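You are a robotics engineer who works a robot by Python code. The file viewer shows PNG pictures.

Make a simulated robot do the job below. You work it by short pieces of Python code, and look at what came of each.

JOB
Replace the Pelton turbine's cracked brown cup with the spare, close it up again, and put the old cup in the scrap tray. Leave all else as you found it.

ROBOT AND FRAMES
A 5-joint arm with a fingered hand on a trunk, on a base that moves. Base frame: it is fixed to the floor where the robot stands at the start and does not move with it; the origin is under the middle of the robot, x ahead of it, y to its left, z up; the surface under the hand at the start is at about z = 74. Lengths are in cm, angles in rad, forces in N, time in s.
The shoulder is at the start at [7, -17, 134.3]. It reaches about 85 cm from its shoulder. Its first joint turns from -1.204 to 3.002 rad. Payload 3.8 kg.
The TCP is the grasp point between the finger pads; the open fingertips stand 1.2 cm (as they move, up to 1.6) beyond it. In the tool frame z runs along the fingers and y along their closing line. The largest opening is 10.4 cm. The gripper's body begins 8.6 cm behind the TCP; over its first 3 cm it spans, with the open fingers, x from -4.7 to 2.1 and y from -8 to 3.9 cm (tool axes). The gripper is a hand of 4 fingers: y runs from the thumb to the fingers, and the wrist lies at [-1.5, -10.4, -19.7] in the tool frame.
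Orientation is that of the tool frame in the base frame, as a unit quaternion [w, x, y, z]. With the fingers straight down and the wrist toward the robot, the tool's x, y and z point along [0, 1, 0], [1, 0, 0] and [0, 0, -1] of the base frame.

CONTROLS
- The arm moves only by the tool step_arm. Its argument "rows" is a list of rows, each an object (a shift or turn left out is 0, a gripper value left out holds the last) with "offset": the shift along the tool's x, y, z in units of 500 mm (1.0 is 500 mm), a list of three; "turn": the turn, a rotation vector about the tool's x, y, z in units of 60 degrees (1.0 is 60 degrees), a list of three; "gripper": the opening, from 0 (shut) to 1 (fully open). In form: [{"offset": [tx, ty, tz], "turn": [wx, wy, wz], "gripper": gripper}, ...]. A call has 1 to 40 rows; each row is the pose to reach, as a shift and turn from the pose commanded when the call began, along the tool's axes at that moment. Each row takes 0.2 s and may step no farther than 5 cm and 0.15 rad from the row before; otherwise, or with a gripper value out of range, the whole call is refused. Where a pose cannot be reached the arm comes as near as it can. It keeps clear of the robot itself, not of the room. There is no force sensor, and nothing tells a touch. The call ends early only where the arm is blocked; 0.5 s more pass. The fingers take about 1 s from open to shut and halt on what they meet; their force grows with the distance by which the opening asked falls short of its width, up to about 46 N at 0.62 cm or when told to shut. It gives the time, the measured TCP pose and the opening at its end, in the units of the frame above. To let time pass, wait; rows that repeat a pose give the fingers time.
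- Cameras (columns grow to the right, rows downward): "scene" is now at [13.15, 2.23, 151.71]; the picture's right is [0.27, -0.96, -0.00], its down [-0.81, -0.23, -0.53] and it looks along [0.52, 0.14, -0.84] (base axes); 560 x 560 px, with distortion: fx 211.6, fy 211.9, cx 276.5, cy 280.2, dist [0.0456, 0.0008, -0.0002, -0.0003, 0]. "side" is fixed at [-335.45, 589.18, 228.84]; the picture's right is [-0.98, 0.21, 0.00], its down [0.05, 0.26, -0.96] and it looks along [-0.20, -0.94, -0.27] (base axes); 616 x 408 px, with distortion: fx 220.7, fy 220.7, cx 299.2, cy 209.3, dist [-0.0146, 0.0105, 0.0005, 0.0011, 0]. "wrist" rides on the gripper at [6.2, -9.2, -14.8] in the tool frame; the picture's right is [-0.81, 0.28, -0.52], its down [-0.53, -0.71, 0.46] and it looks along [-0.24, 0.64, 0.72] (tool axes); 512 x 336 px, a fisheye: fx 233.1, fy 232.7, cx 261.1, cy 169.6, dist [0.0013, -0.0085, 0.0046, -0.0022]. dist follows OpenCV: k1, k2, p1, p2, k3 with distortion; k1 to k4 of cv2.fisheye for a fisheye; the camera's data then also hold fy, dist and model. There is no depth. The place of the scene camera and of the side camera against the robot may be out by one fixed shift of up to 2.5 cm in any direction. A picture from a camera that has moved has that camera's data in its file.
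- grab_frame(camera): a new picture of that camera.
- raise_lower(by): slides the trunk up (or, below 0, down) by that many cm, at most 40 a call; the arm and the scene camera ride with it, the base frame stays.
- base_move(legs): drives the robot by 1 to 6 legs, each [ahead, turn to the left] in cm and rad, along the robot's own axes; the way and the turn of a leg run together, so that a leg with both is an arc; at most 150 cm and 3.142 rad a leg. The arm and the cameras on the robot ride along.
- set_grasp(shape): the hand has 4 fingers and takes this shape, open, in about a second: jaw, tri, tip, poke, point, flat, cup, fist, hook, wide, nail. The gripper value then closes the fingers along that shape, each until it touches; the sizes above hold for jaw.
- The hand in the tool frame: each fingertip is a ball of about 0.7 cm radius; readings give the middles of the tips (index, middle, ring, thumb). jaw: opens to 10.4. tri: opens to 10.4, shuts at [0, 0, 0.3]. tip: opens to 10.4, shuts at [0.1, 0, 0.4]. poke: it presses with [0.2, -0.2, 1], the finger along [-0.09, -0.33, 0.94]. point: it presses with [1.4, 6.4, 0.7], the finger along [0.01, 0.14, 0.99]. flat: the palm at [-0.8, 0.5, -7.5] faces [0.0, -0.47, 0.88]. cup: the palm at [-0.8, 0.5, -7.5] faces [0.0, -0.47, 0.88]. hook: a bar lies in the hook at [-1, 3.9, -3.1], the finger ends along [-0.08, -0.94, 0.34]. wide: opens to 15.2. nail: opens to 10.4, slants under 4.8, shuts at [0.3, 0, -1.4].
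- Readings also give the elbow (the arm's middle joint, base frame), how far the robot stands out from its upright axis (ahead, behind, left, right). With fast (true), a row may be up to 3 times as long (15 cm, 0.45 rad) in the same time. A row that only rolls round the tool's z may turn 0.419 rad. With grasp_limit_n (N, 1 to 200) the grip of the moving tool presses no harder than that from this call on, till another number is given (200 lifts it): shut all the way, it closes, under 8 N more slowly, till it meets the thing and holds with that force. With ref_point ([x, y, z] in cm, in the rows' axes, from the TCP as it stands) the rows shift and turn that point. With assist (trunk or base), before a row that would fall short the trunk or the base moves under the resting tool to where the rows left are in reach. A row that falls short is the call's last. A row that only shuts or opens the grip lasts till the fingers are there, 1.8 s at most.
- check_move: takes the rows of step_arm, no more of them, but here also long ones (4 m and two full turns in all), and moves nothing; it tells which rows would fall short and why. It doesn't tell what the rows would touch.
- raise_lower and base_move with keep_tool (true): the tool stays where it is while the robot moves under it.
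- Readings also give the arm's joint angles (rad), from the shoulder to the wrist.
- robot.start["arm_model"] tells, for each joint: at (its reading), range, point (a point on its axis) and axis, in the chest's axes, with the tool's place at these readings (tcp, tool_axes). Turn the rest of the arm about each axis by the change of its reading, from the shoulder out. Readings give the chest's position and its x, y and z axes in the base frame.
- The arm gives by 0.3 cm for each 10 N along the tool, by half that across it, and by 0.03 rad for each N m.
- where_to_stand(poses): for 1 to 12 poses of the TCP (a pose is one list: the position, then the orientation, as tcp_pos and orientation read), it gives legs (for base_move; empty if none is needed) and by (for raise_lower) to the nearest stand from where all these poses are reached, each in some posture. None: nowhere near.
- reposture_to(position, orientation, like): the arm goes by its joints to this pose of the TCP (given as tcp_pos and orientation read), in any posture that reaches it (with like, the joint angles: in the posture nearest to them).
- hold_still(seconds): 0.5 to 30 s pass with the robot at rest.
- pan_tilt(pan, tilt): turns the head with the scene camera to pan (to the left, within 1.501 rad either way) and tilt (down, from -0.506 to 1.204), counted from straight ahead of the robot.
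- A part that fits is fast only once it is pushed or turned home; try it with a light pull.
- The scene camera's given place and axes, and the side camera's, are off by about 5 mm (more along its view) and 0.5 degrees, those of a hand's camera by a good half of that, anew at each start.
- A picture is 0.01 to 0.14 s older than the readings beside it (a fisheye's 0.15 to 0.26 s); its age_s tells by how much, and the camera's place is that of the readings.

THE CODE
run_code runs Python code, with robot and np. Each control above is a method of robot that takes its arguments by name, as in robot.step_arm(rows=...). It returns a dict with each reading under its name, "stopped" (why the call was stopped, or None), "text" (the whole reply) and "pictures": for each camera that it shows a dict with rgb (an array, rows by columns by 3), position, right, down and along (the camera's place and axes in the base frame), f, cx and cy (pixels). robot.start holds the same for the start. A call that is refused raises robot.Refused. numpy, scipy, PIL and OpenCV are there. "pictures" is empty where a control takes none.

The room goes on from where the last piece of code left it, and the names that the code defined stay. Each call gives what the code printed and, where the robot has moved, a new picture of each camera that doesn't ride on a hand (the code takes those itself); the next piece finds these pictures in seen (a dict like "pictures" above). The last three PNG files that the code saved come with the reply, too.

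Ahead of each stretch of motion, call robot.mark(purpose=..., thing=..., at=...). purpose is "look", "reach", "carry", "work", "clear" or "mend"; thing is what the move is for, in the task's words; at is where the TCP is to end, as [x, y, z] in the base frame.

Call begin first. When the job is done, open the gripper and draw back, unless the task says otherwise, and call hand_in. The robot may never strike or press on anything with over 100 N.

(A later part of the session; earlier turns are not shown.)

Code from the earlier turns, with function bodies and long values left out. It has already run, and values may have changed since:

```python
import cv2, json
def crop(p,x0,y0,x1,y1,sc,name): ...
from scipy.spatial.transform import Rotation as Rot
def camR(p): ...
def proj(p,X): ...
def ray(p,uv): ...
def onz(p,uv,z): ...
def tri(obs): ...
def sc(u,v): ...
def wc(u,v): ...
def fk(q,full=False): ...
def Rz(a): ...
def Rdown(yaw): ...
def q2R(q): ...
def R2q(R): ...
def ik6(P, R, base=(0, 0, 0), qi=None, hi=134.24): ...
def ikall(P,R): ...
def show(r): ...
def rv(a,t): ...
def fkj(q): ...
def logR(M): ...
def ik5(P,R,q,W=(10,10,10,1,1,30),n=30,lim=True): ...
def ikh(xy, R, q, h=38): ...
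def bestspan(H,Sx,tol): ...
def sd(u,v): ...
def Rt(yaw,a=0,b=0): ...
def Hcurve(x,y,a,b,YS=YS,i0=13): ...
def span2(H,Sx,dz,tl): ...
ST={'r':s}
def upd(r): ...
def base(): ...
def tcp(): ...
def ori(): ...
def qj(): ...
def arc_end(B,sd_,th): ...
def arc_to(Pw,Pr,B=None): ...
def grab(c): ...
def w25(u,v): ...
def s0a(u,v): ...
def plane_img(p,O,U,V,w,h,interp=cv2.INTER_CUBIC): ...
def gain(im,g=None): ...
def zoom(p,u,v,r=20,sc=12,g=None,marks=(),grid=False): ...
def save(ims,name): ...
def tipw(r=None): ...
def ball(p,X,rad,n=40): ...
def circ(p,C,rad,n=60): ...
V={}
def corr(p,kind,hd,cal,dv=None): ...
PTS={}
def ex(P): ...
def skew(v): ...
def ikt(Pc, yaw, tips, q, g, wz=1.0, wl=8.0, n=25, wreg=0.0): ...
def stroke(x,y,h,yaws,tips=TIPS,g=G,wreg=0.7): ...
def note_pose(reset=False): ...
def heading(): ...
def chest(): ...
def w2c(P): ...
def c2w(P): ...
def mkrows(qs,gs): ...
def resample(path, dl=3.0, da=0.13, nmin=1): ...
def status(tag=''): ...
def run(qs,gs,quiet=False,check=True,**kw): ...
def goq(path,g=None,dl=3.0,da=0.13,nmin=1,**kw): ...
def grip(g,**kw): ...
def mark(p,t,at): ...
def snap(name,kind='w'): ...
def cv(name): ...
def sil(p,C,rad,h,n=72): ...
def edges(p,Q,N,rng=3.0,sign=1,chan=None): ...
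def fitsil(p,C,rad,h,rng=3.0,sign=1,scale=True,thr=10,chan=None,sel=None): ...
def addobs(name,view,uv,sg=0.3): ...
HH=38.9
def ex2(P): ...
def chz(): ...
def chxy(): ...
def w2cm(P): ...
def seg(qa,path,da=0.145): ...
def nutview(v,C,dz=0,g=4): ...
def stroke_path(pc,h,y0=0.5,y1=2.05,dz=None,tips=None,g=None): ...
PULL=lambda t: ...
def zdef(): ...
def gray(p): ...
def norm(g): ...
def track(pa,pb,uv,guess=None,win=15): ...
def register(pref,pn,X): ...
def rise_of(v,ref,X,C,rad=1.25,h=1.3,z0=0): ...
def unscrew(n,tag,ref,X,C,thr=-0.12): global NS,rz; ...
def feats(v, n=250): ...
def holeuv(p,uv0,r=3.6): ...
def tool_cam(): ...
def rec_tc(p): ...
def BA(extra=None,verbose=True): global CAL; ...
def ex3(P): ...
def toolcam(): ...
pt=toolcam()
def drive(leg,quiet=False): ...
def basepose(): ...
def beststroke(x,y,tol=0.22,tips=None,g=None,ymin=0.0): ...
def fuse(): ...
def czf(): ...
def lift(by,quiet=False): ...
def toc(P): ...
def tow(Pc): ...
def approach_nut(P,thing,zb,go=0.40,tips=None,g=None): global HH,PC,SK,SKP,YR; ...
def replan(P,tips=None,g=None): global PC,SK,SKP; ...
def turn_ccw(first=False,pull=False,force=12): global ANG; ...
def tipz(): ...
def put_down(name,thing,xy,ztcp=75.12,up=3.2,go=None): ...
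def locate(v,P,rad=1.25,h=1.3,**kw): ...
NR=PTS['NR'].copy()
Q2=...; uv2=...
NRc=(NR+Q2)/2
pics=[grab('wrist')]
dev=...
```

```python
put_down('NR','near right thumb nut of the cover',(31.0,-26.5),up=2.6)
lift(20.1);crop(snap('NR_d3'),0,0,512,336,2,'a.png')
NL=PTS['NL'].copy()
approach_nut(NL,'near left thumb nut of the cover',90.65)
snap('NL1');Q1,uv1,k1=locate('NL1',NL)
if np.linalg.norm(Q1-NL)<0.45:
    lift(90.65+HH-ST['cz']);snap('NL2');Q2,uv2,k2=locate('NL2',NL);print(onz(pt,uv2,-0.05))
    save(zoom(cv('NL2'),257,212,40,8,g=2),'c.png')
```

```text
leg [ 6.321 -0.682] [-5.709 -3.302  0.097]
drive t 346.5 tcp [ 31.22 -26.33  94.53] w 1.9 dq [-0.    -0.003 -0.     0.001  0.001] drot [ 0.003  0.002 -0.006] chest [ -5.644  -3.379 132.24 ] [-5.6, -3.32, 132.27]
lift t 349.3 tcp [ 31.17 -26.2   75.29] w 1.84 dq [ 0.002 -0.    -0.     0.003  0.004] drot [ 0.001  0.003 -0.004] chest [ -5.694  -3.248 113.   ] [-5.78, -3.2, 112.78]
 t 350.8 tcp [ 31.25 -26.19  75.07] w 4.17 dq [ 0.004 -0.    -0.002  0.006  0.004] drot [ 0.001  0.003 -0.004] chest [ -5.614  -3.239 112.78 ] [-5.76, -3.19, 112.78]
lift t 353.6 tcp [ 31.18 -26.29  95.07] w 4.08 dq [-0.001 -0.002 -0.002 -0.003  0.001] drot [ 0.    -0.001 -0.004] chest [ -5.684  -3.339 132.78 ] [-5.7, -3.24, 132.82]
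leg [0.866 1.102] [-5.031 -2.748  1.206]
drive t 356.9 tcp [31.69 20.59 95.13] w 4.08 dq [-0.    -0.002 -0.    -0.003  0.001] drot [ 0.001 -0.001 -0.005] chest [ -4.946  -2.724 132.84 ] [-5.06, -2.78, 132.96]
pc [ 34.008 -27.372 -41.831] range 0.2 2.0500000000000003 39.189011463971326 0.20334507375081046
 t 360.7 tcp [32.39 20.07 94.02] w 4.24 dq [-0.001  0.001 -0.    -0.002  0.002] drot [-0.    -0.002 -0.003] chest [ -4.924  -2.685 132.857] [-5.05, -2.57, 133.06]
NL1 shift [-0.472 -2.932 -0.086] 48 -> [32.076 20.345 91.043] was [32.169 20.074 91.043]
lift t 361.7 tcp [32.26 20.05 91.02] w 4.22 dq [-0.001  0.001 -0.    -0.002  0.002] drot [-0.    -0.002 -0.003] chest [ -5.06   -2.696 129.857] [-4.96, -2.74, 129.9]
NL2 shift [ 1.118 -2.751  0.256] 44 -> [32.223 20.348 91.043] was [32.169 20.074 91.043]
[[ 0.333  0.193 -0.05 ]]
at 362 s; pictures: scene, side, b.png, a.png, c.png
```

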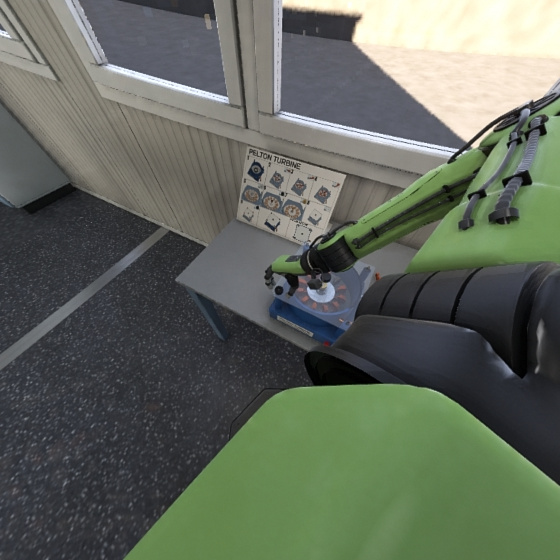

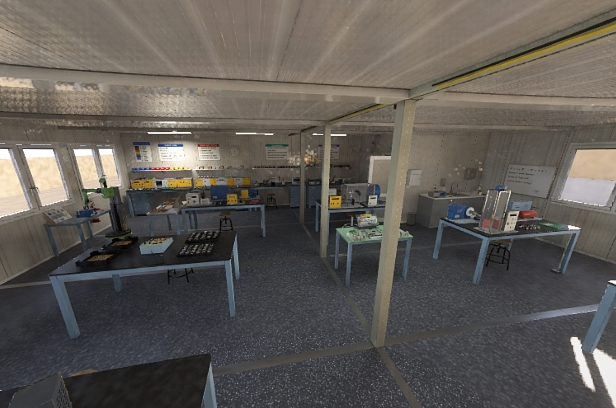

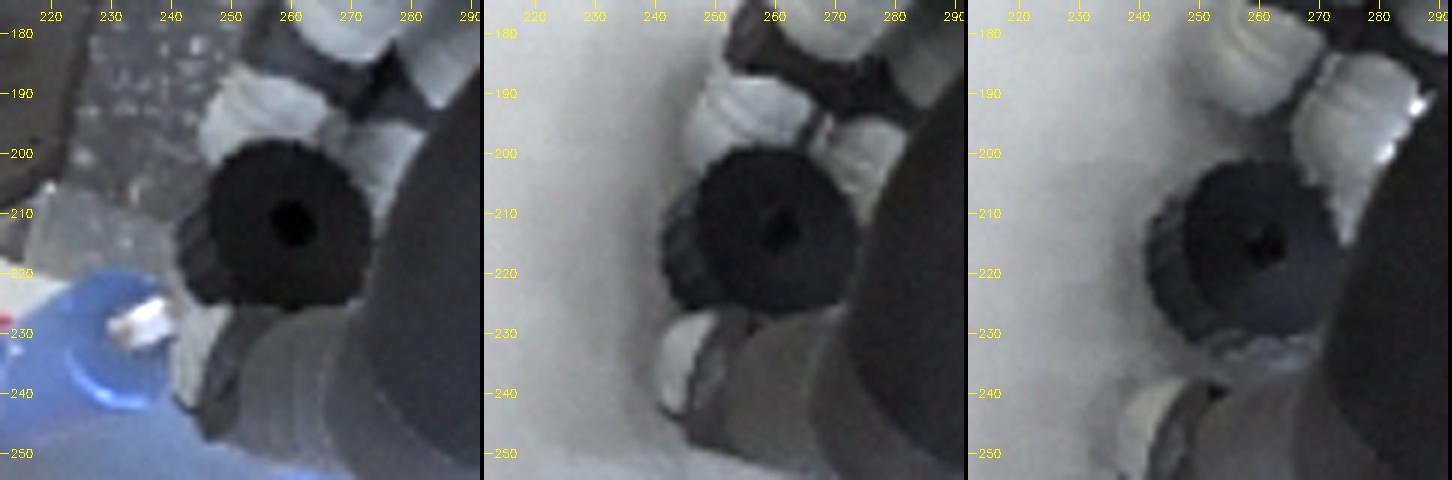

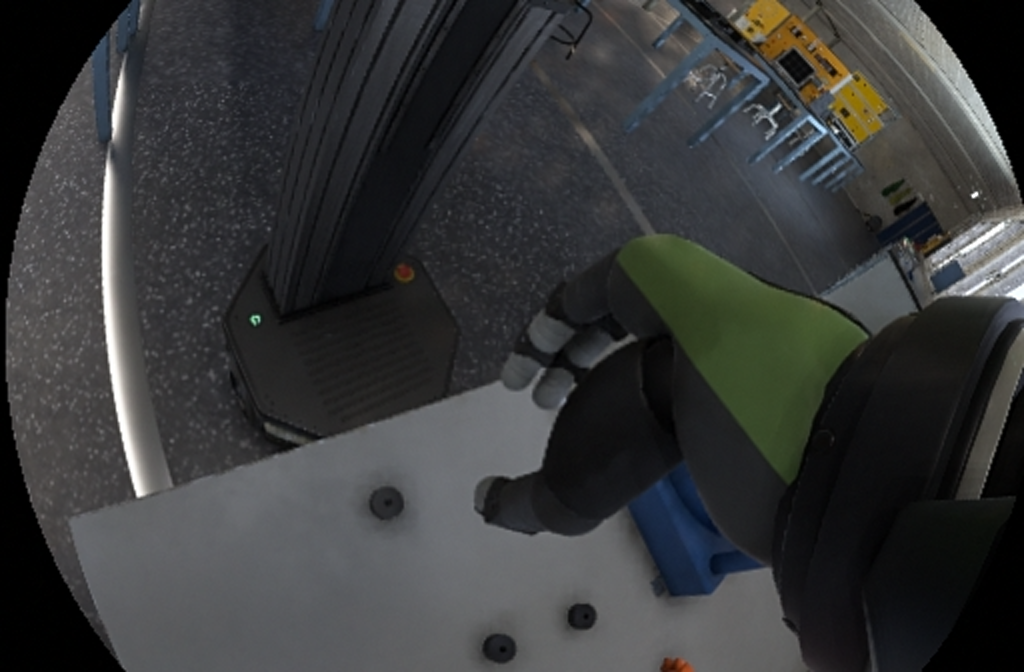

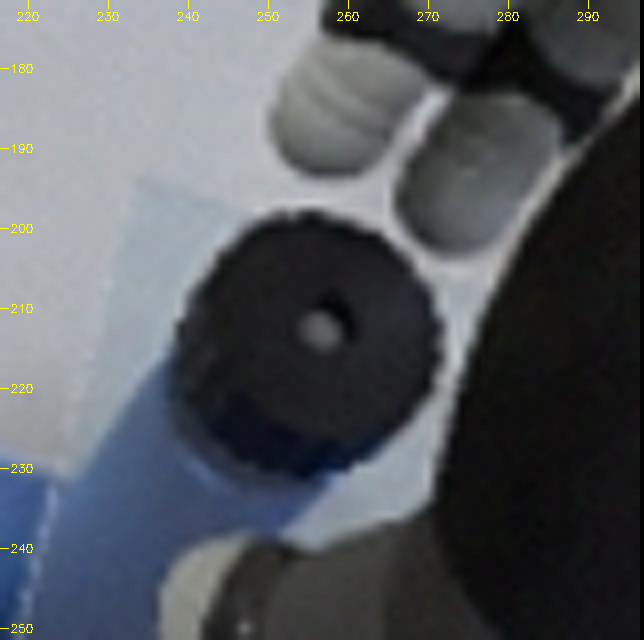

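```python
addobs('NL','NL2',uv2);addobs('NL','NL1',uv1)
NLc=0.45*NL+0.55*(Q1+Q2)/2;replan(NLc)
mark('work','near left thumb nut of the cover',tcp());ANG=0
turn_ccw(True,force=20);pics=[snap('NL3')]
for k in range(5): turn_ccw()
pics.append(grab('wrist'))
save([zoom(p,255,212,32,7,g=2.2) for p in pics],'b.png')
```

```text
turned 1.9 dev [-0.133 -0.165  0.048] w 1.71 [[0.89, 1.63], [-0.85, 1.47], [-0.02, -1.59]]
turned 3.7 dev [-0.007 -0.069 -0.041] w 1.9 [[0.81, 1.58], [-0.96, 1.64], [-0.05, -1.64]]
turned 5.6 dev [ 0.064 -0.032 -0.105] w 1.76 [[0.96, 1.5], [-0.89, 1.46], [0.04, -1.73]]
turned 7.4 dev [ 0.009 -0.061  0.038] w 1.86 [[0.84, 1.59], [-0.95, 1.62], [0.0, -1.7]]
turned 9.3 dev [-0.039 -0.023 -0.053] w 1.46 [[0.96, 1.49], [-0.84, 1.54], [-0.05, -1.73]]
turned 11.1 dev [ 0.005 -0.018  0.066] w 1.87 [[0.94, 1.47], [-0.87, 1.57], [-0.13, -1.73]]
at 413 s; pictures: scene, side, b.png
```

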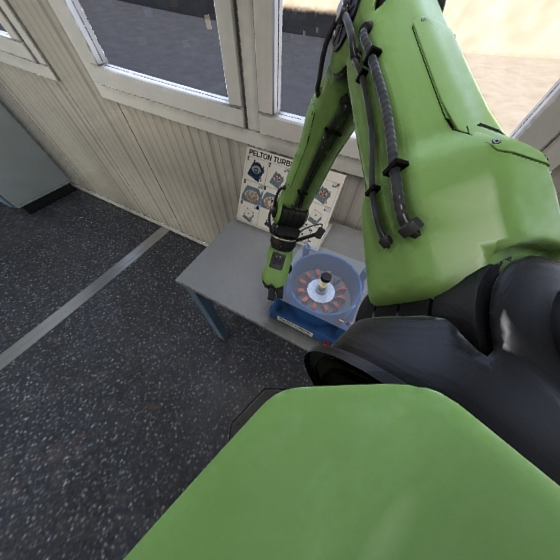

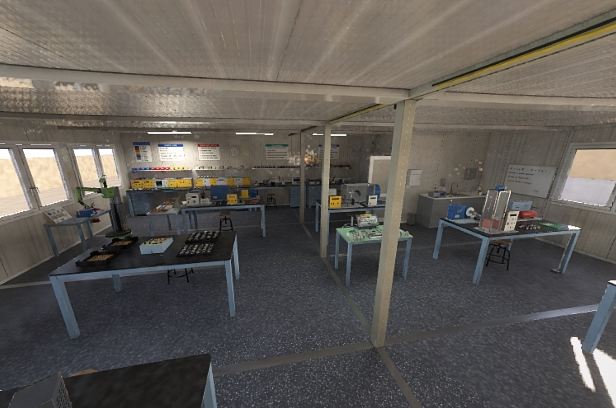

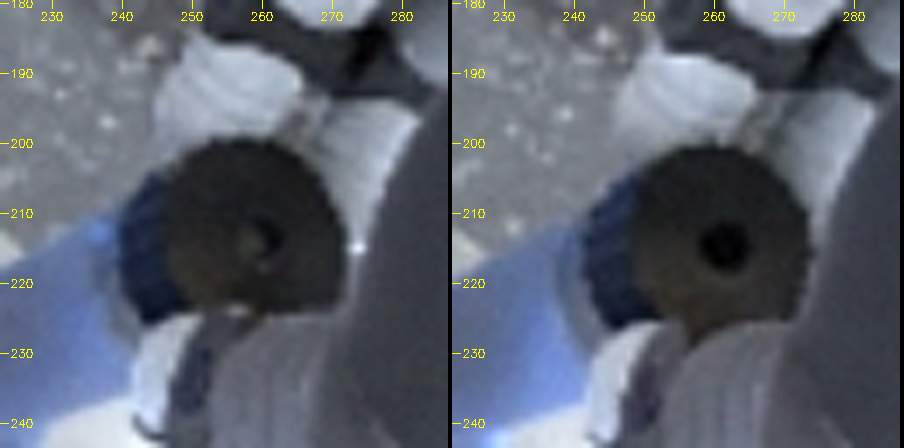

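```python
for k in range(5): turn_ccw()
pics=[grab('wrist')]
dev=turn_ccw(pull=True);pics.append(grab('wrist'))
if dev[2]>0.2:
    dev=turn_ccw(pull=True);pics.append(grab('wrist'))
save([zoom(p,255,212,32,7,g=2.2) for p in pics],'b.png')
```

```text
turned 13.0 dev [0.135 0.048 0.019] w 1.97 [[0.77, 1.63], [-0.91, 1.59], [0.06, -1.72]]
turned 14.8 dev [-0.125  0.033  0.026] w 2.04 [[0.93, 1.56], [-1.02, 1.54], [-0.03, -1.64]]
turned 16.7 dev [-0.054 -0.075  0.051] w 1.93 [[0.91, 1.62], [-0.9, 1.64], [-0.07, -1.68]]
turned 18.5 dev [-0.114 -0.029 -0.041] w 2.12 [[0.86, 1.61], [-0.95, 1.69], [-0.01, -1.75]]
turned 20.4 dev [-0.    -0.042 -0.003] w 1.97 [[0.88, 1.46], [-0.9, 1.78], [0.05, -1.79]]
turned 22.2 dev [-0.003  0.001  0.029] w 2.05 [[0.83, 1.67], [-0.96, 1.59], [-0.03, -1.57]]
at 470 s; pictures: scene, side, b.png
```

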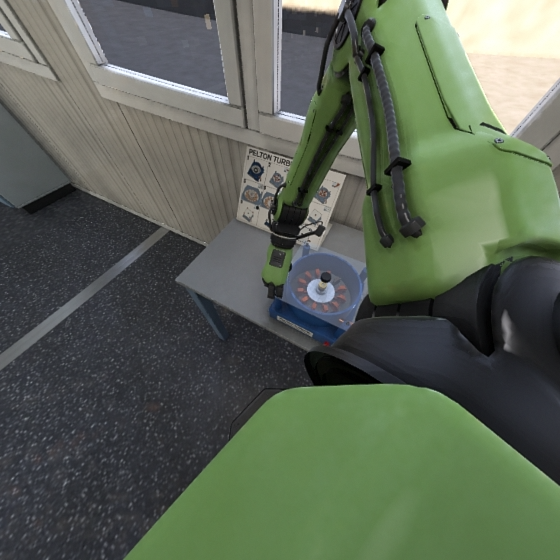

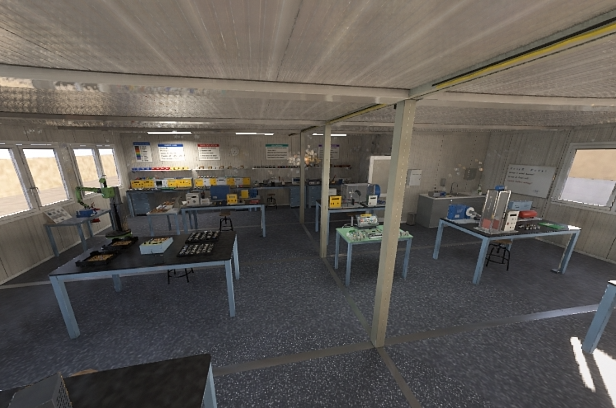

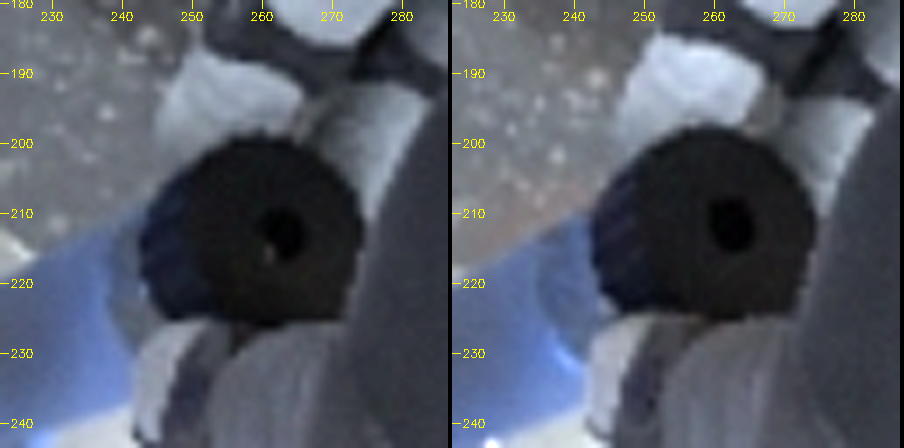

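```python
put_down('NL','near left thumb nut of the cover',(33.0,-17.5))
lift(20.6);crop(snap('NL_d3'),0,0,512,336,2,'a.png')
BA(ex3)
HM=np.zeros((336,512),np.uint8)
cv2.fillPoly(HM,[np.int32([(245,190),(252,165),(272,145),(308,122),(330,115),(420,155),(436,165),(470,147),(512,148),(512,336),(385,336),(385,285),(350,262),(340,230),(290,268),(262,268),(238,250),(238,225)])],1)
yy_,xx_=np.mgrid[:336,:512];HM[np.hypot(xx_-256,yy_-168)>250]=1
def camat(P,R):
    p=dict(pt);Rc=R@camR(pt);p.update(position=np.array(P)+R@pt['position'],right=Rc[:,0],down=Rc[:,1],along=Rc[:,2]);return p
def vis(p,X):
    uv=proj(p,X);return [(int(u),int(v),'ok' if 3<u<508 and 3<v<332 and not HM[int(v),int(u)] else '--') for u,v in uv]
K=PTS['knob']
for wy in np.arange(1.0,3.1,0.2):
    print(round(wy,1),vis(camat(K+[0,0,1.5],Rdown(wy)),[PTS[n]-[0,0,.2] for n in('FL','FR','NR','NL')]))
```

```text
leg [-7.009 -0.776] [-9.589 -7.79   0.45 ]
drive t 473.7 tcp [ 33.08 -17.75  94.68] w 1.88 dq [ 0.003 -0.003 -0.003  0.009  0.003] drot [ 0.003  0.003 -0.003] chest [ -9.445  -7.765 133.044] [-9.54, -7.66, 132.94]
lift t 476.5 tcp [ 32.98 -17.59  75.16] w 1.96 dq [ 0.002 -0.003 -0.003  0.007  0.003] drot [ 0.001  0.002 -0.   ] chest [ -9.547  -7.61  113.524] [-9.63, -7.78, 113.51]
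 t 477.8 tcp [ 33.18 -17.73  75.29] w 4.11 dq [ 0.003  0.001 -0.005  0.011  0.005] drot [ 0.     0.004 -0.   ] chest [ -9.347  -7.752 113.654] [-9.65, -7.78, 113.51]
lift t 480.7 tcp [ 33.15 -17.68  95.63] w 4.1 dq [-0.    -0.003 -0.003  0.004  0.003] drot [ 0.001  0.002 -0.   ] chest [ -9.377  -7.703 133.994] [-9.55, -7.68, 133.95]
cal [-0.002  0.     0.     0.035 -0.238 -0.123 -0.002  0.006 -0.004 -0.081  0.063  0.337  0.11   0.072 -1.257 -0.144  0.747 -1.257] 
sd [0.002 0.002 0.002 0.092 0.113 0.151 0.005 0.004 0.003 0.386 0.387 0.671 0.304 0.28  1.073 0.565 0.528 1.073] cost 32.887535936914105
FL [53.15  19.828 91.062] [0.056 0.056 0.192]
FLs [53.165 19.842 90.877] [0.055 0.056 0.197]
FR [52.791 -1.131 91.049] [0.061 0.061 0.193]
NL [32.181 20.188 91.083] [0.061 0.057 0.193]
NR [31.826 -0.778 91.066] [0.071 0.064 0.194]
cBL [66.51  60.274 74.253] [0.272 0.339 0.314]
cBR [65.908 18.089 74.256] [0.113 0.092 0.298]
cTL [81.109 59.691 99.994] [0.469 0.521 0.341]
knob [42.493  9.504 91.716] [0.065 0.056 0.201]
pipe [35.002 -6.858 74.227] [0.176 0.223 0.642]
tNL [26.478 62.161 74.186] [0.214 0.347 0.338]
[('W5', 'NL', array([1.3, 0.3]))]
1.0 [(302, 141, '--'), (346, 305, 'ok'), (139, 368, '--'), (129, 110, 'ok')]
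1.2 [(317, 158, '--'), (336, 328, 'ok'), (105, 339, '--'), (154, 100, 'ok')]
1.4 [(329, 176, '--'), (322, 349, '--'), (80, 301, 'ok'), (179, 94, 'ok')]
1.6 [(340, 196, '--'), (302, 367, '--'), (67, 259, 'ok'), (204, 94, 'ok')]
1.8 [(347, 217, '--'), (276, 382, '--'), (65, 217, 'ok'), (227, 98, 'ok')]
2.0 [(352, 239, '--'), (245, 391, '--'), (73, 180, 'ok'), (249, 105, 'ok')]
2.2 [(353, 262, '--'), (209, 392, '--'), (89, 149, 'ok'), (269, 115, 'ok')]
2.4 [(351, 285, 'ok'), (171, 384, '--'), (110, 125, 'ok'), (288, 128, 'ok')]
2.6 [(345, 308, 'ok'), (134, 364, '--'), (133, 109, 'ok'), (304, 143, '--')]
2.8 [(335, 331, 'ok'), (102, 334, '--'), (158, 99, 'ok'), (319, 160, '--')]
3.0 [(319, 352, '--'), (78, 295, 'ok'), (183, 94, 'ok'), (331, 179, '--')]
at 481 s; pictures: scene, side, b.png, a.png
```

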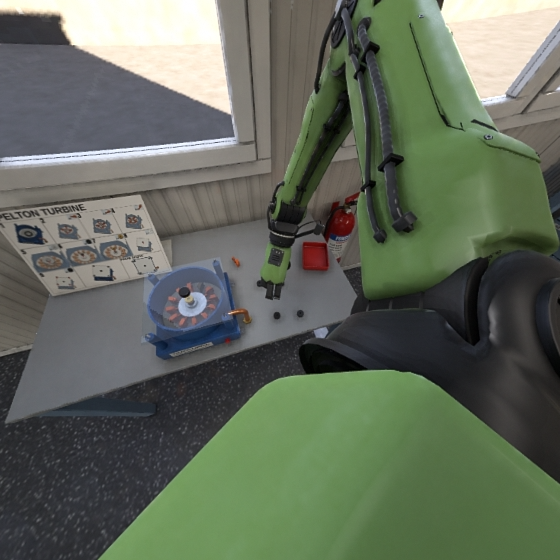

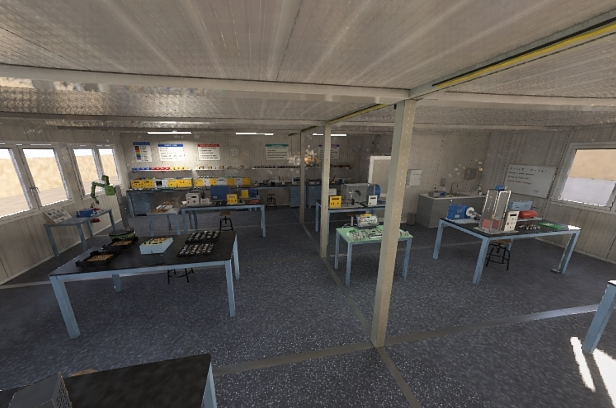

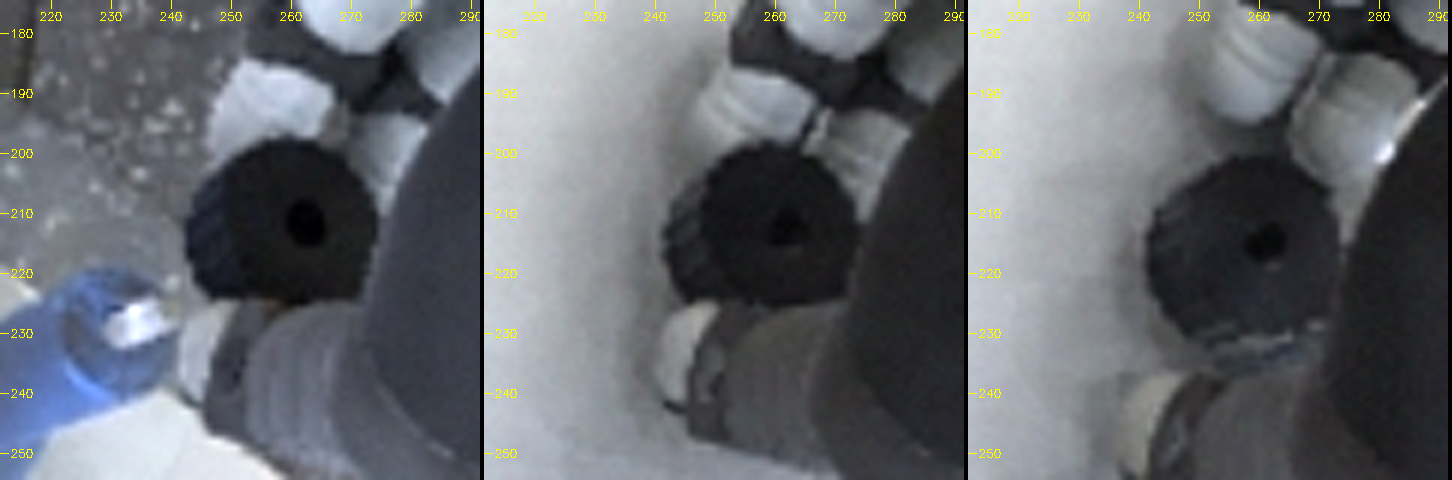

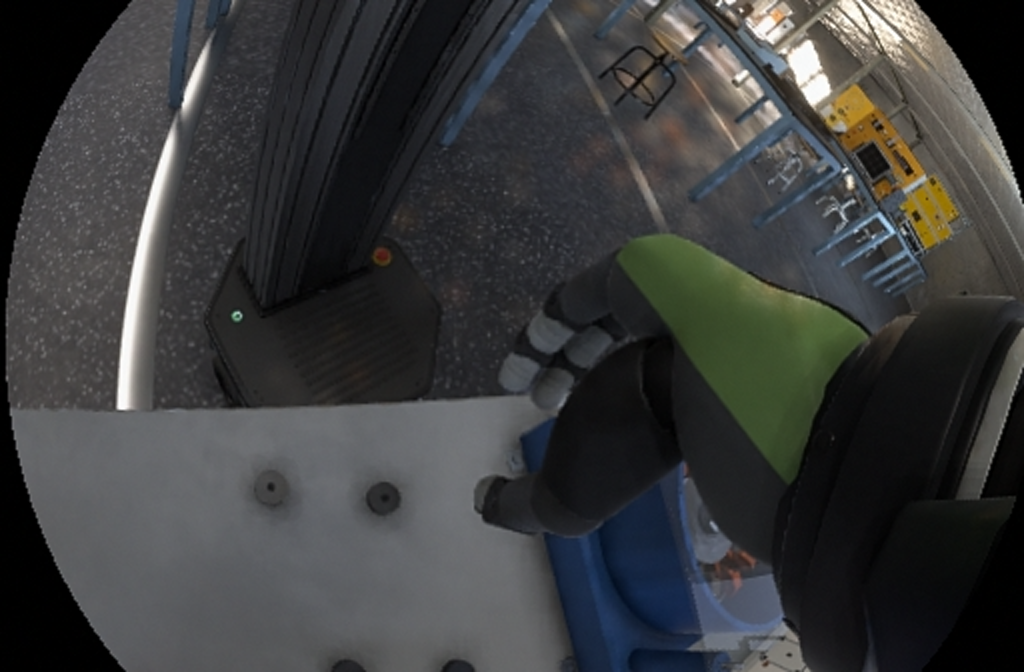

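```python
def solve(Pw,Rw,g=(0,0,0),qi=None,B=None):
    # exact joints and chest height for tool point g at Pw
    B=fuse() if B is None else B
    P=np.array(Pw,float)-Rw@np.array(g,float);Pc=Rz(-B[2])@(P-[B[0],B[1],0]);Rc=Rz(-B[2])@Rw
    q,h,ok,sn=ikh(Pc[:2],Rc,ST['q'] if qi is None else qi)
    if not ok:
        q,h,ok,sn=ikh(Pc[:2],Rc,[-0.9,2.0,2.1,0.1,1.2])
    if not ok: raise Exception('no solution %s %s'%(Pc,q))
    return q,P[2]+h
def level_path(q1,n=12):
    # from the present joints to q1 with the pose interpolated and the height left free
    p0,r0,_=fkj(ST['q']);p1,r1,_=fkj(q1);w=Rot.from_matrix(r1@r0.T).as_rotvec();out=[];q=ST['q']
    for k in range(1,n):
        t=k/n;qq,h,ok,sn=ikh((p0+(p1-p0)*t)[:2],Rot.from_rotvec(w*t).as_matrix()@r0,q)
        if not ok: raise Exception('path')
        out.append(qq);q=qq
    return out+[q1]
K=PTS['knob'].copy();WYC=2.33
mark('reach',"the cover's knob",[K[0],K[1],91.25])
leg,E=arc_to(K,(37,-29.5),fuse());print(leg,E);drive(leg)
q,cz=solve([K[0],K[1],91.25],Rdown(WYC));print(q,cz,ST['cz']+fkj(q)[0][2])
goq(q,g=0.48)
snap('K1');Q1,uv1,k1=locate('K1',K,1.5,1.6)
crop(V['K1'][0],0,0,512,336,2,'a.png')
```

```text
[8.221 0.488] [-3.257 -2.586  0.931]
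drive t 482.6 tcp [39.02  8.28 95.77] w 4.1 dq [ 0.002 -0.003 -0.005  0.009  0.003] drot [ 0.001  0.004 -0.004] chest [ -3.271  -2.655 134.134] [-3.34, -2.84, 134.06]
[-0.944  2.148  1.91   0.448  0.955] 127.06164111839041 98.22503538415265
 t 484.2 tcp [42.71  9.58 98.28] w 4.95 dq [ 0.    -0.003 -0.004  0.001  0.001] drot [ 0.002  0.001 -0.007] chest [ -3.123  -2.724 134.092] [-3.29, -2.77, 134.06]
K1 shift [1.262 0.107 0.269] 60 -> [42.547  9.634 91.716] was [42.493  9.504 91.716]
at 484 s; pictures: scene, side, a.png
```

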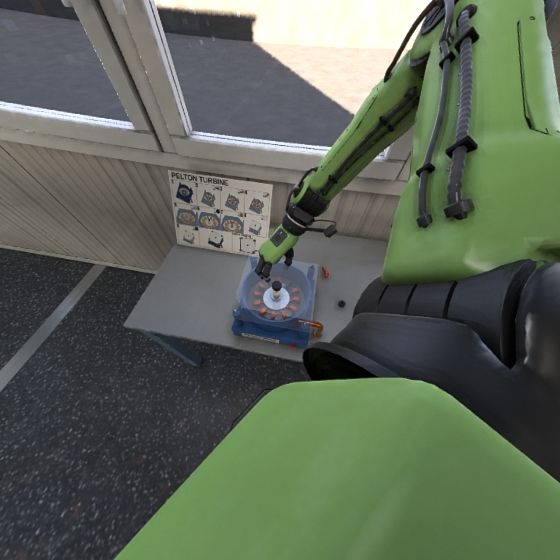

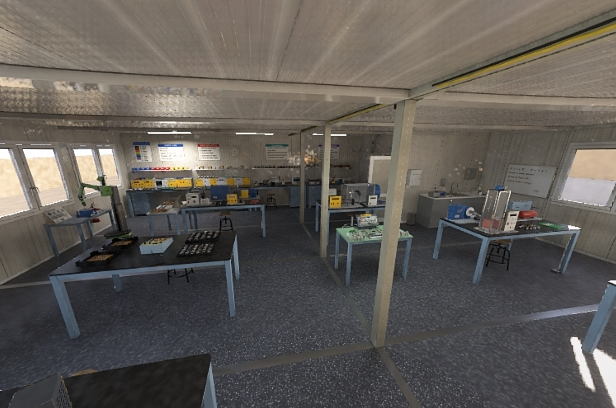

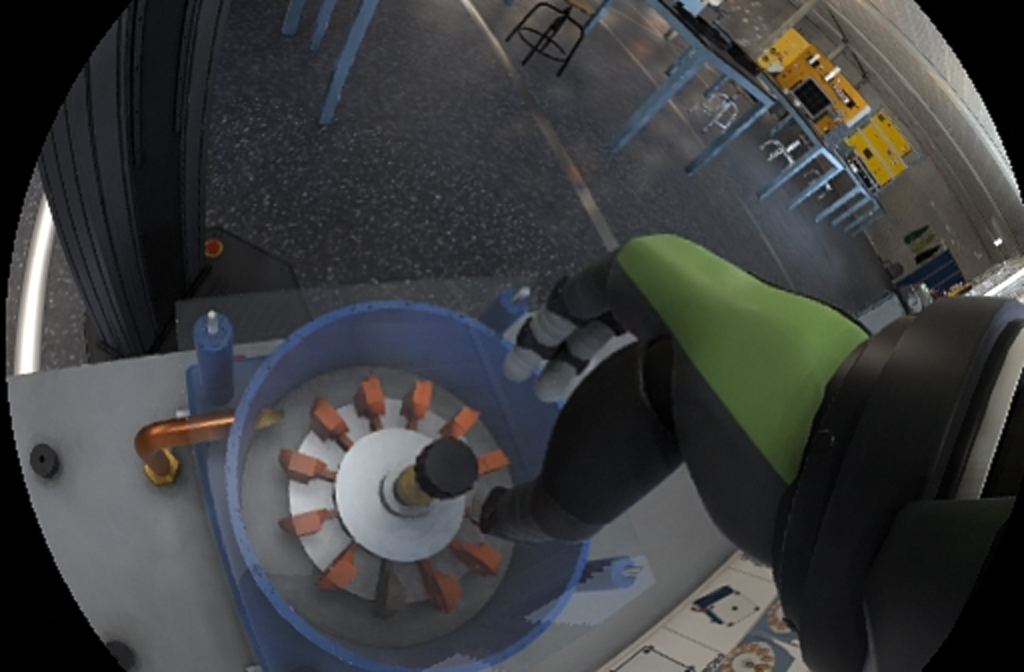

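```python
addobs('knob','K1',uv1,.4)
lift(91.25-tipz());snap('K2')
mark('carry','the cover',tcp()+[0,0,4])
grip(0,grasp_limit_n=25);print(ST['r']['fingertips']);snap('K3');snap('K3s','s');QK=ST['q'].copy();BK=fuse();CZK=ST['cz'];print(BK,CZK)
lift(3.5);print(ST['r']['fingertips'],tcp()[2]-tipz());snap('K4');snap('K4s','s')
crop(V['K3'][0],0,0,512,336,2,'a.png');crop(V['K4'][0],0,0,512,336,2,'b.png')
ims=[]
for v in('K3','K4'):
    p=cv(v);ims.append(np.hstack([zoom(p,*proj(p,PTS[n]-[0,0,.5])[0],28,7) for n in('NR','NL','FL')]+[zoom(p,258,212,28,7)]))
save(np.vstack(ims),'c.png')
```

```text
lift t 485.6 tcp [42.68  9.6  91.39] w 4.93 dq [ 0.002  0.001 -0.008  0.009  0.007] drot [ 0.     0.004 -0.004] chest [ -3.153  -2.703 127.202] [-3.27, -2.61, 127.08]
 t 487.1 tcp [42.67  9.61 91.36] w 2.57 dq [ 0.002 -0.001 -0.006  0.009  0.007] drot [-0.     0.006 -0.004] chest [ -3.16   -2.705 127.172] [-3.26, -2.59, 127.07]
[[0.76, 2.05, 0.4], [-0.91, 1.7, 0.43], [-2.42, -0.69, -5.63], [-0.06, -2.17, 0.23]]
[-3.268 -2.715  0.928] 127.06898467103426
lift t 488.1 tcp [42.58  9.55 94.69] w 2.02 dq [-0.002 -0.003 -0.008  0.009  0.003] drot [-0.002  0.006 -0.006] chest [ -3.25   -2.762 130.502] [-3.28, -2.56, 130.64]
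[[0.98, 2.03, 0.43], [-1.02, 1.51, 0.38], [-2.5, -0.56, -6.37], [-0.13, -2.03, 0.25]] -0.09574968423015662
at 488 s; pictures: scene, side, a.png, b.png, c.png
```

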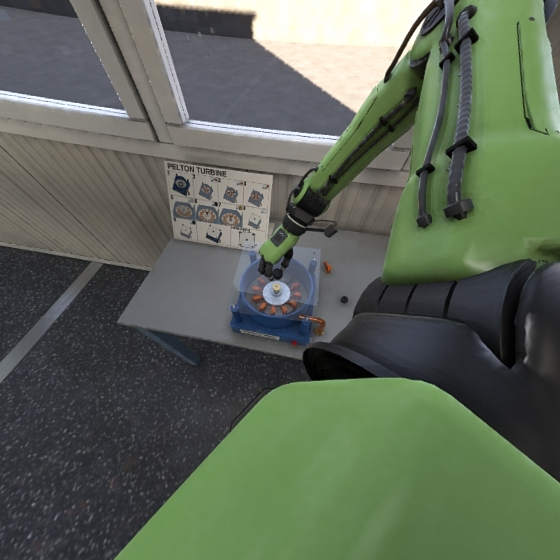

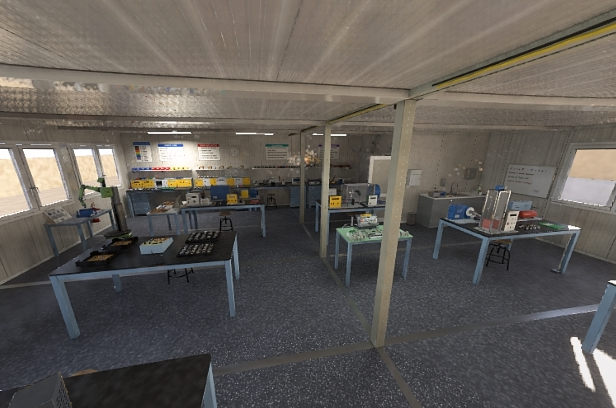

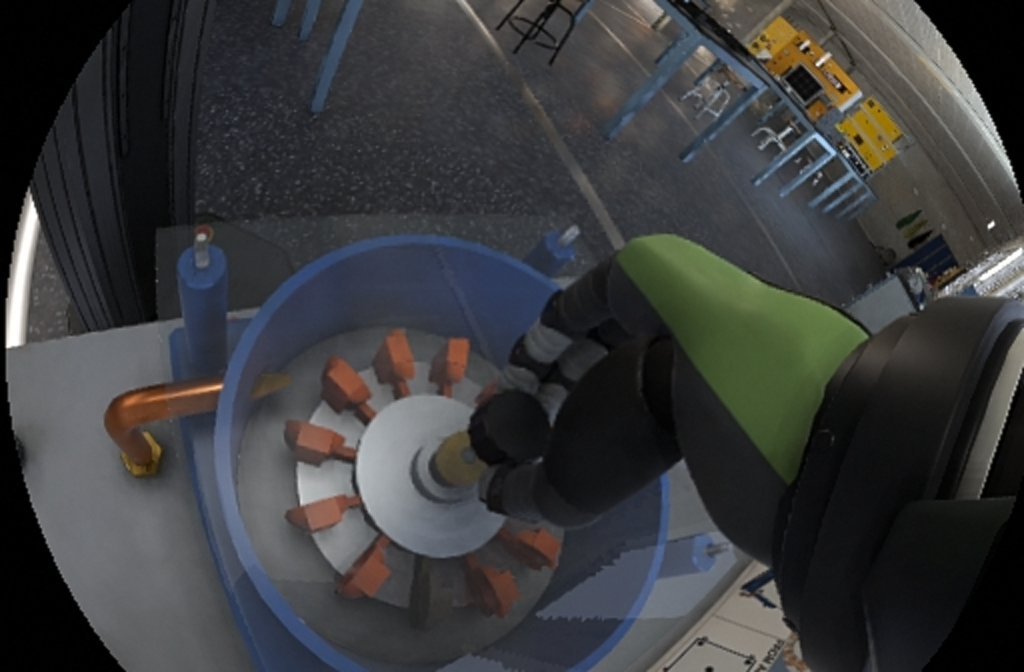

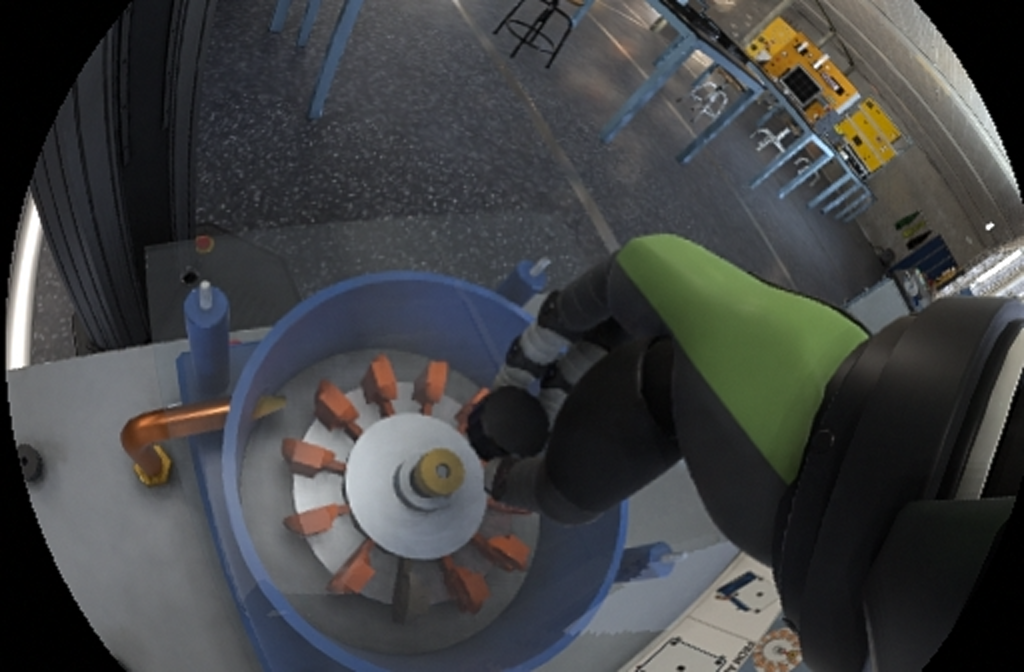

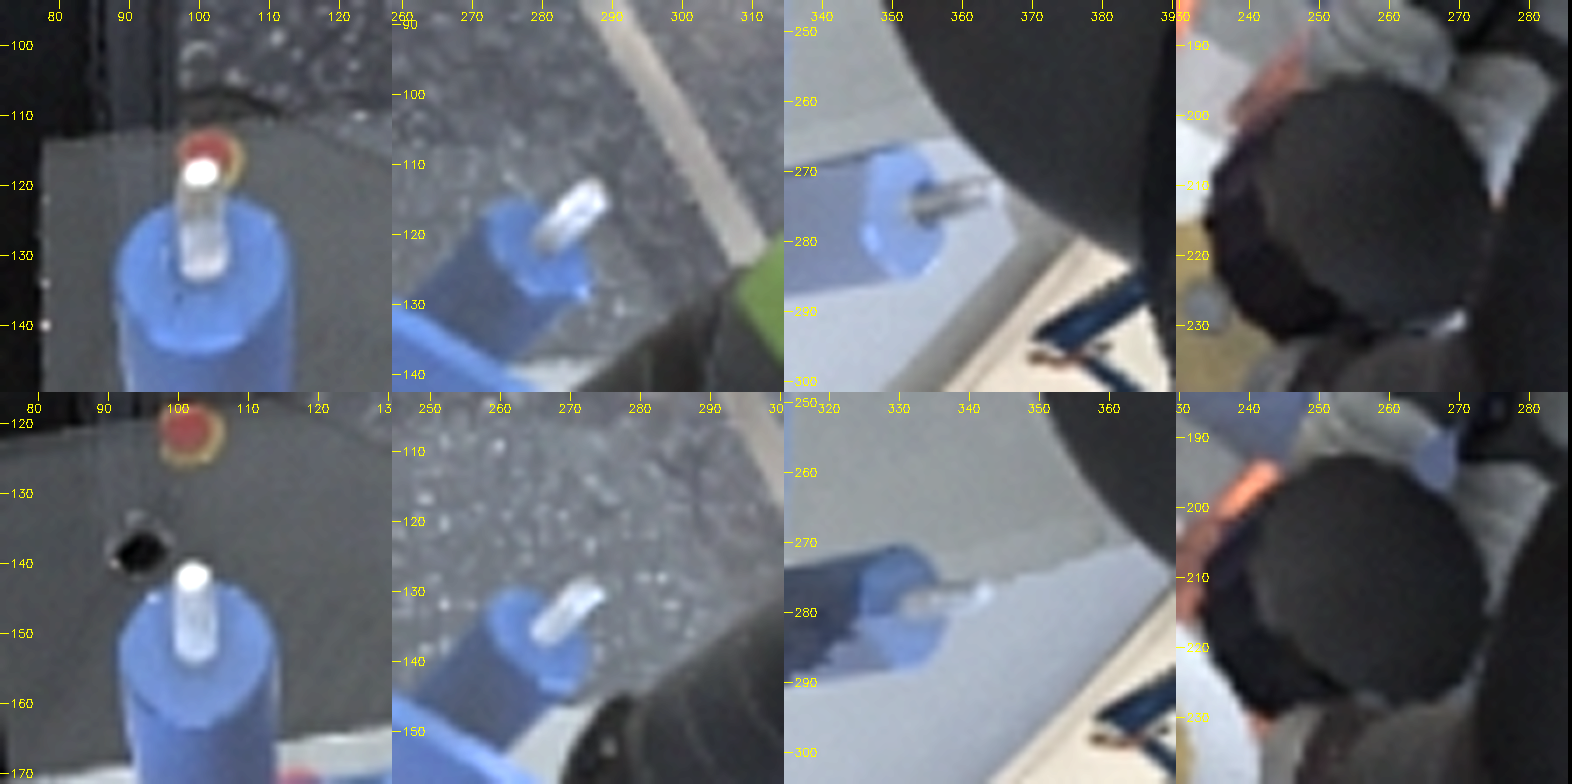

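```python
Cc=(PTS['FL']+PTS['NR']+PTS['FR']+PTS['NL'])/4;d=(PTS['FL']-PTS['NL']+PTS['FR']-PTS['NR']);TY=np.arctan2(d[1],d[0]);print(Cc,TY)
p=cv('K3')
for z in(89.5,89.8): print(z,(onz(p,[(78,113.5),(368,279.5),(100.6,130)],z)-Cc)@Rz(TY))
def contrast(im,s_=10,k=5):
    g=im.astype(np.float32);return np.clip(128+k*(cv2.GaussianBlur(g,(0,0),.8)-cv2.GaussianBlur(g,(0,0),s_)),0,255).astype(np.uint8)
def avg(c,n=6): 
    ps=[grab(c) for _ in range(n)];q=dict(ps[0]);q['rgb']=np.mean([p_['rgb'] for p_ in ps],0).round().astype(np.uint8);print('frame noise',np.std(ps[0]['rgb'].astype(float)-ps[1]['rgb']));return q
A=avg('wrist')
save(cv2.resize(gain(A['rgb'],2.2),None,fx=3,fy=3,interpolation=cv2.INTER_CUBIC),'a.png')
save([zoom(V[v][0],278,288,55,7) for v in('K3s','K4s')],'b.png')
```

```text
[42.487  9.527 91.065] -0.017012856573296126
89.5 [[-12.509 -12.494  -1.565]
 [ 12.164  12.346  -1.565]
 [-10.435 -10.427  -1.565]]
89.8 [[-12.25  -12.463  -1.265]
 [ 11.984  11.935  -1.265]
 [-10.213 -10.433  -1.265]]
frame noise 3.673104401361206
at 488 s; pictures: a.png, b.png
```

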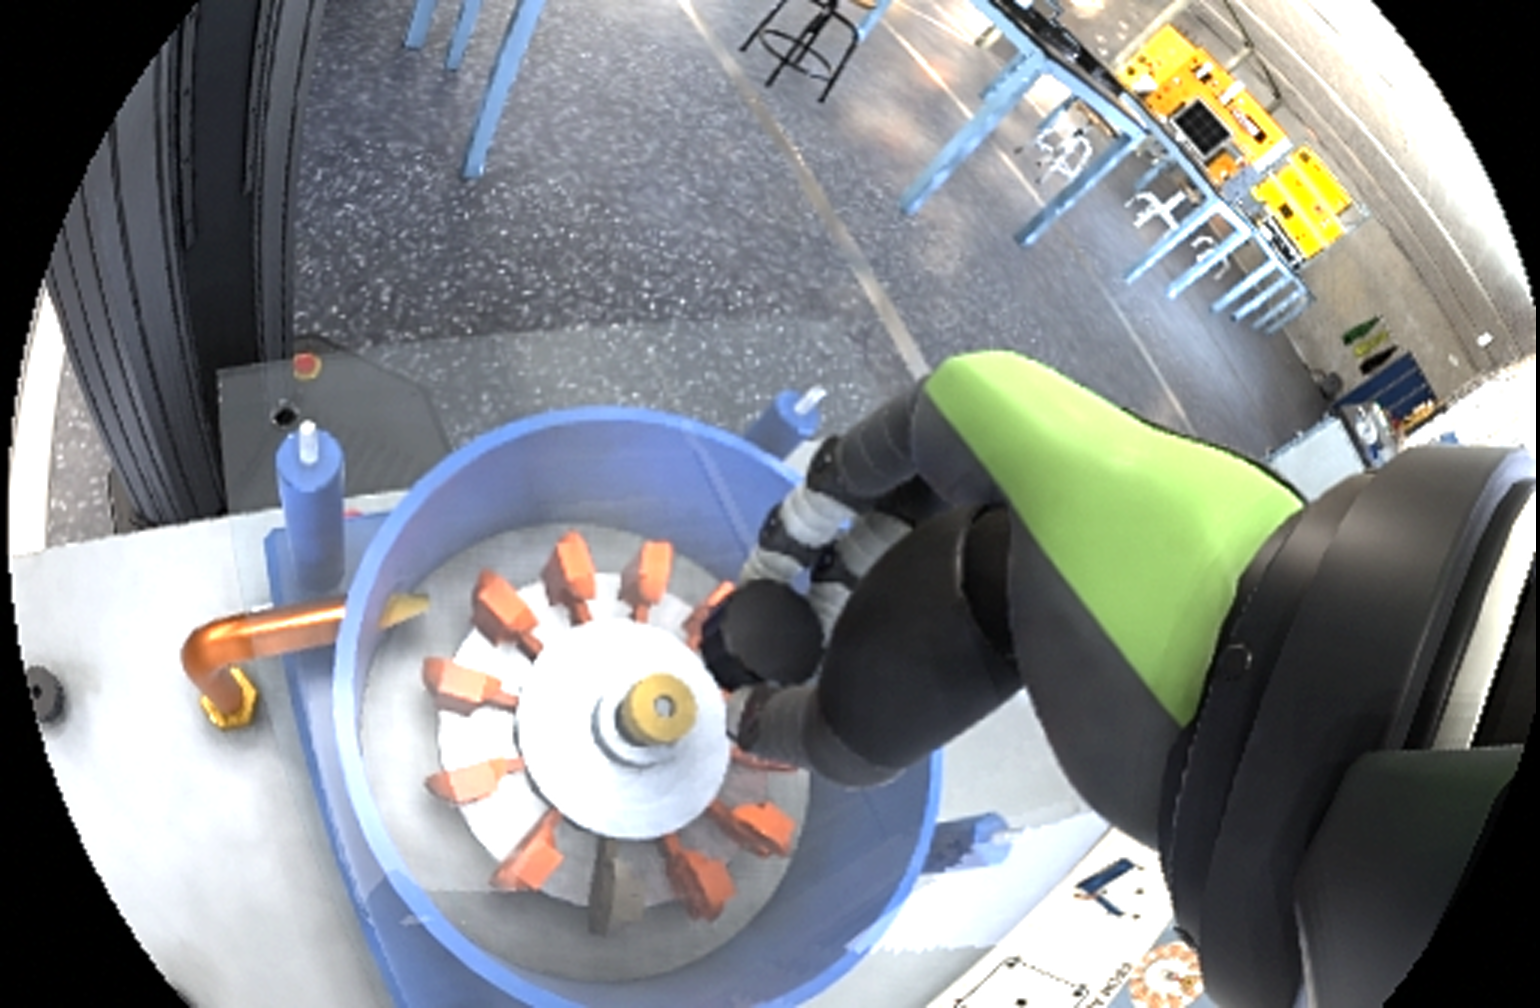

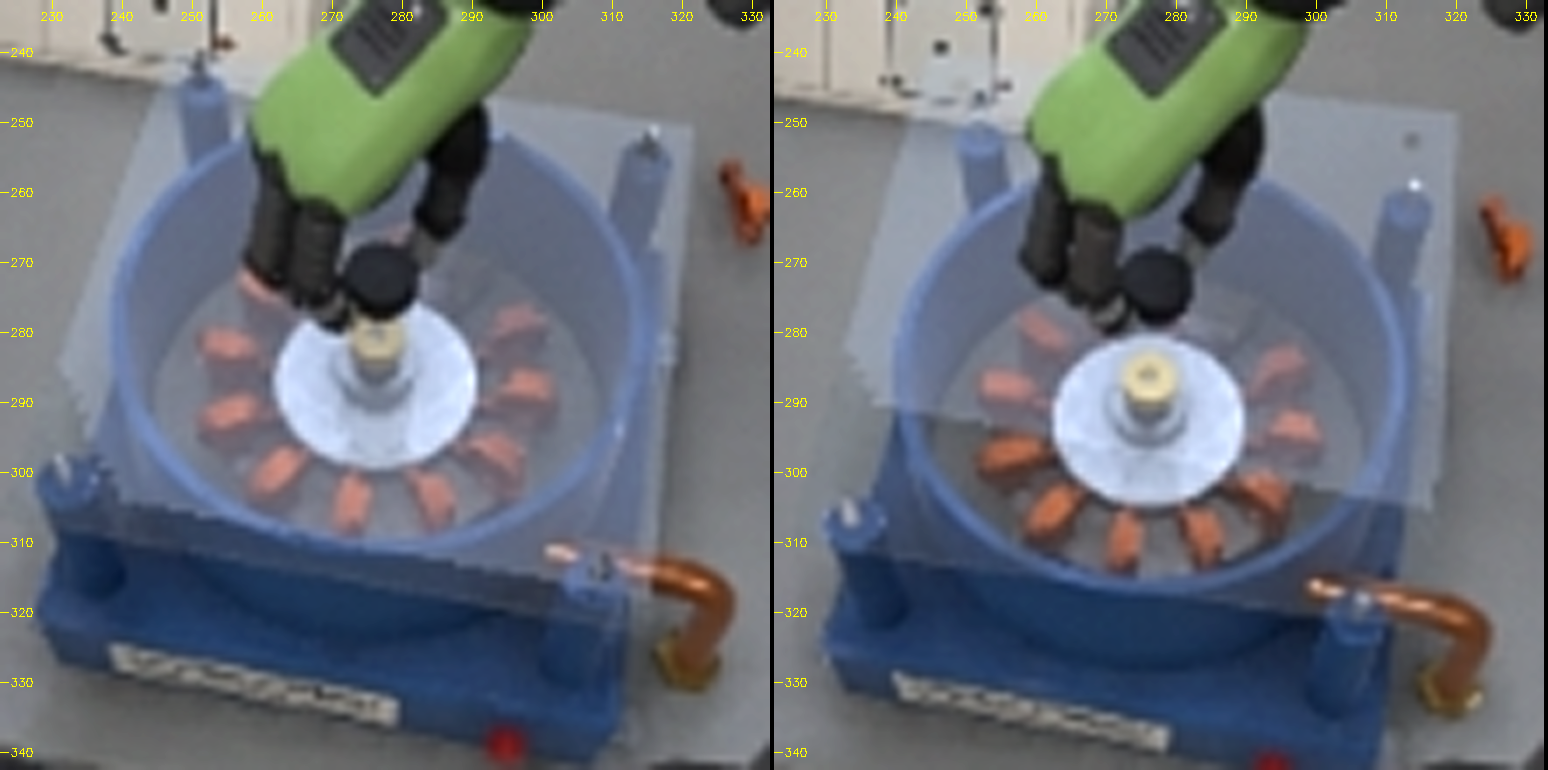

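```python
mark('carry','the cover',[44.5,43.5,76])
leg,E=arc_to((44.5,43.5),fkj(ST['q'])[0],fuse());print(leg,E);drive(leg)
snap('K5');snap('K5s','s')
lift(77.5-tipz());snap('K6');crop(V['K6'][0],0,0,512,336,2,'a.png');print(ST['r']['fingertips'])
```

```text
[20.801  0.361] [ 5.968 15.799  1.288]
drive t 490.4 tcp [44.85 43.38 94.87] w 2.03 dq [ 0.    -0.001 -0.008  0.008  0.005] drot [-0.003  0.001 -0.005] chest [  6.238  15.791 130.682] [5.99, 15.68, 130.6]
lift t 493.0 tcp [44.8  43.36 77.56] w 2.03 dq [ 0.    -0.003 -0.008  0.009  0.003] drot [-0.002  0.003 -0.005] chest [  6.188  15.771 113.372] [5.99, 15.9, 113.43]
[[0.82, 1.87, 0.34], [-0.93, 1.61, 0.38], [-2.48, -0.41, -6.64], [-0.12, -1.89, 0.25]]
at 493 s; pictures: scene, side, a.png
```

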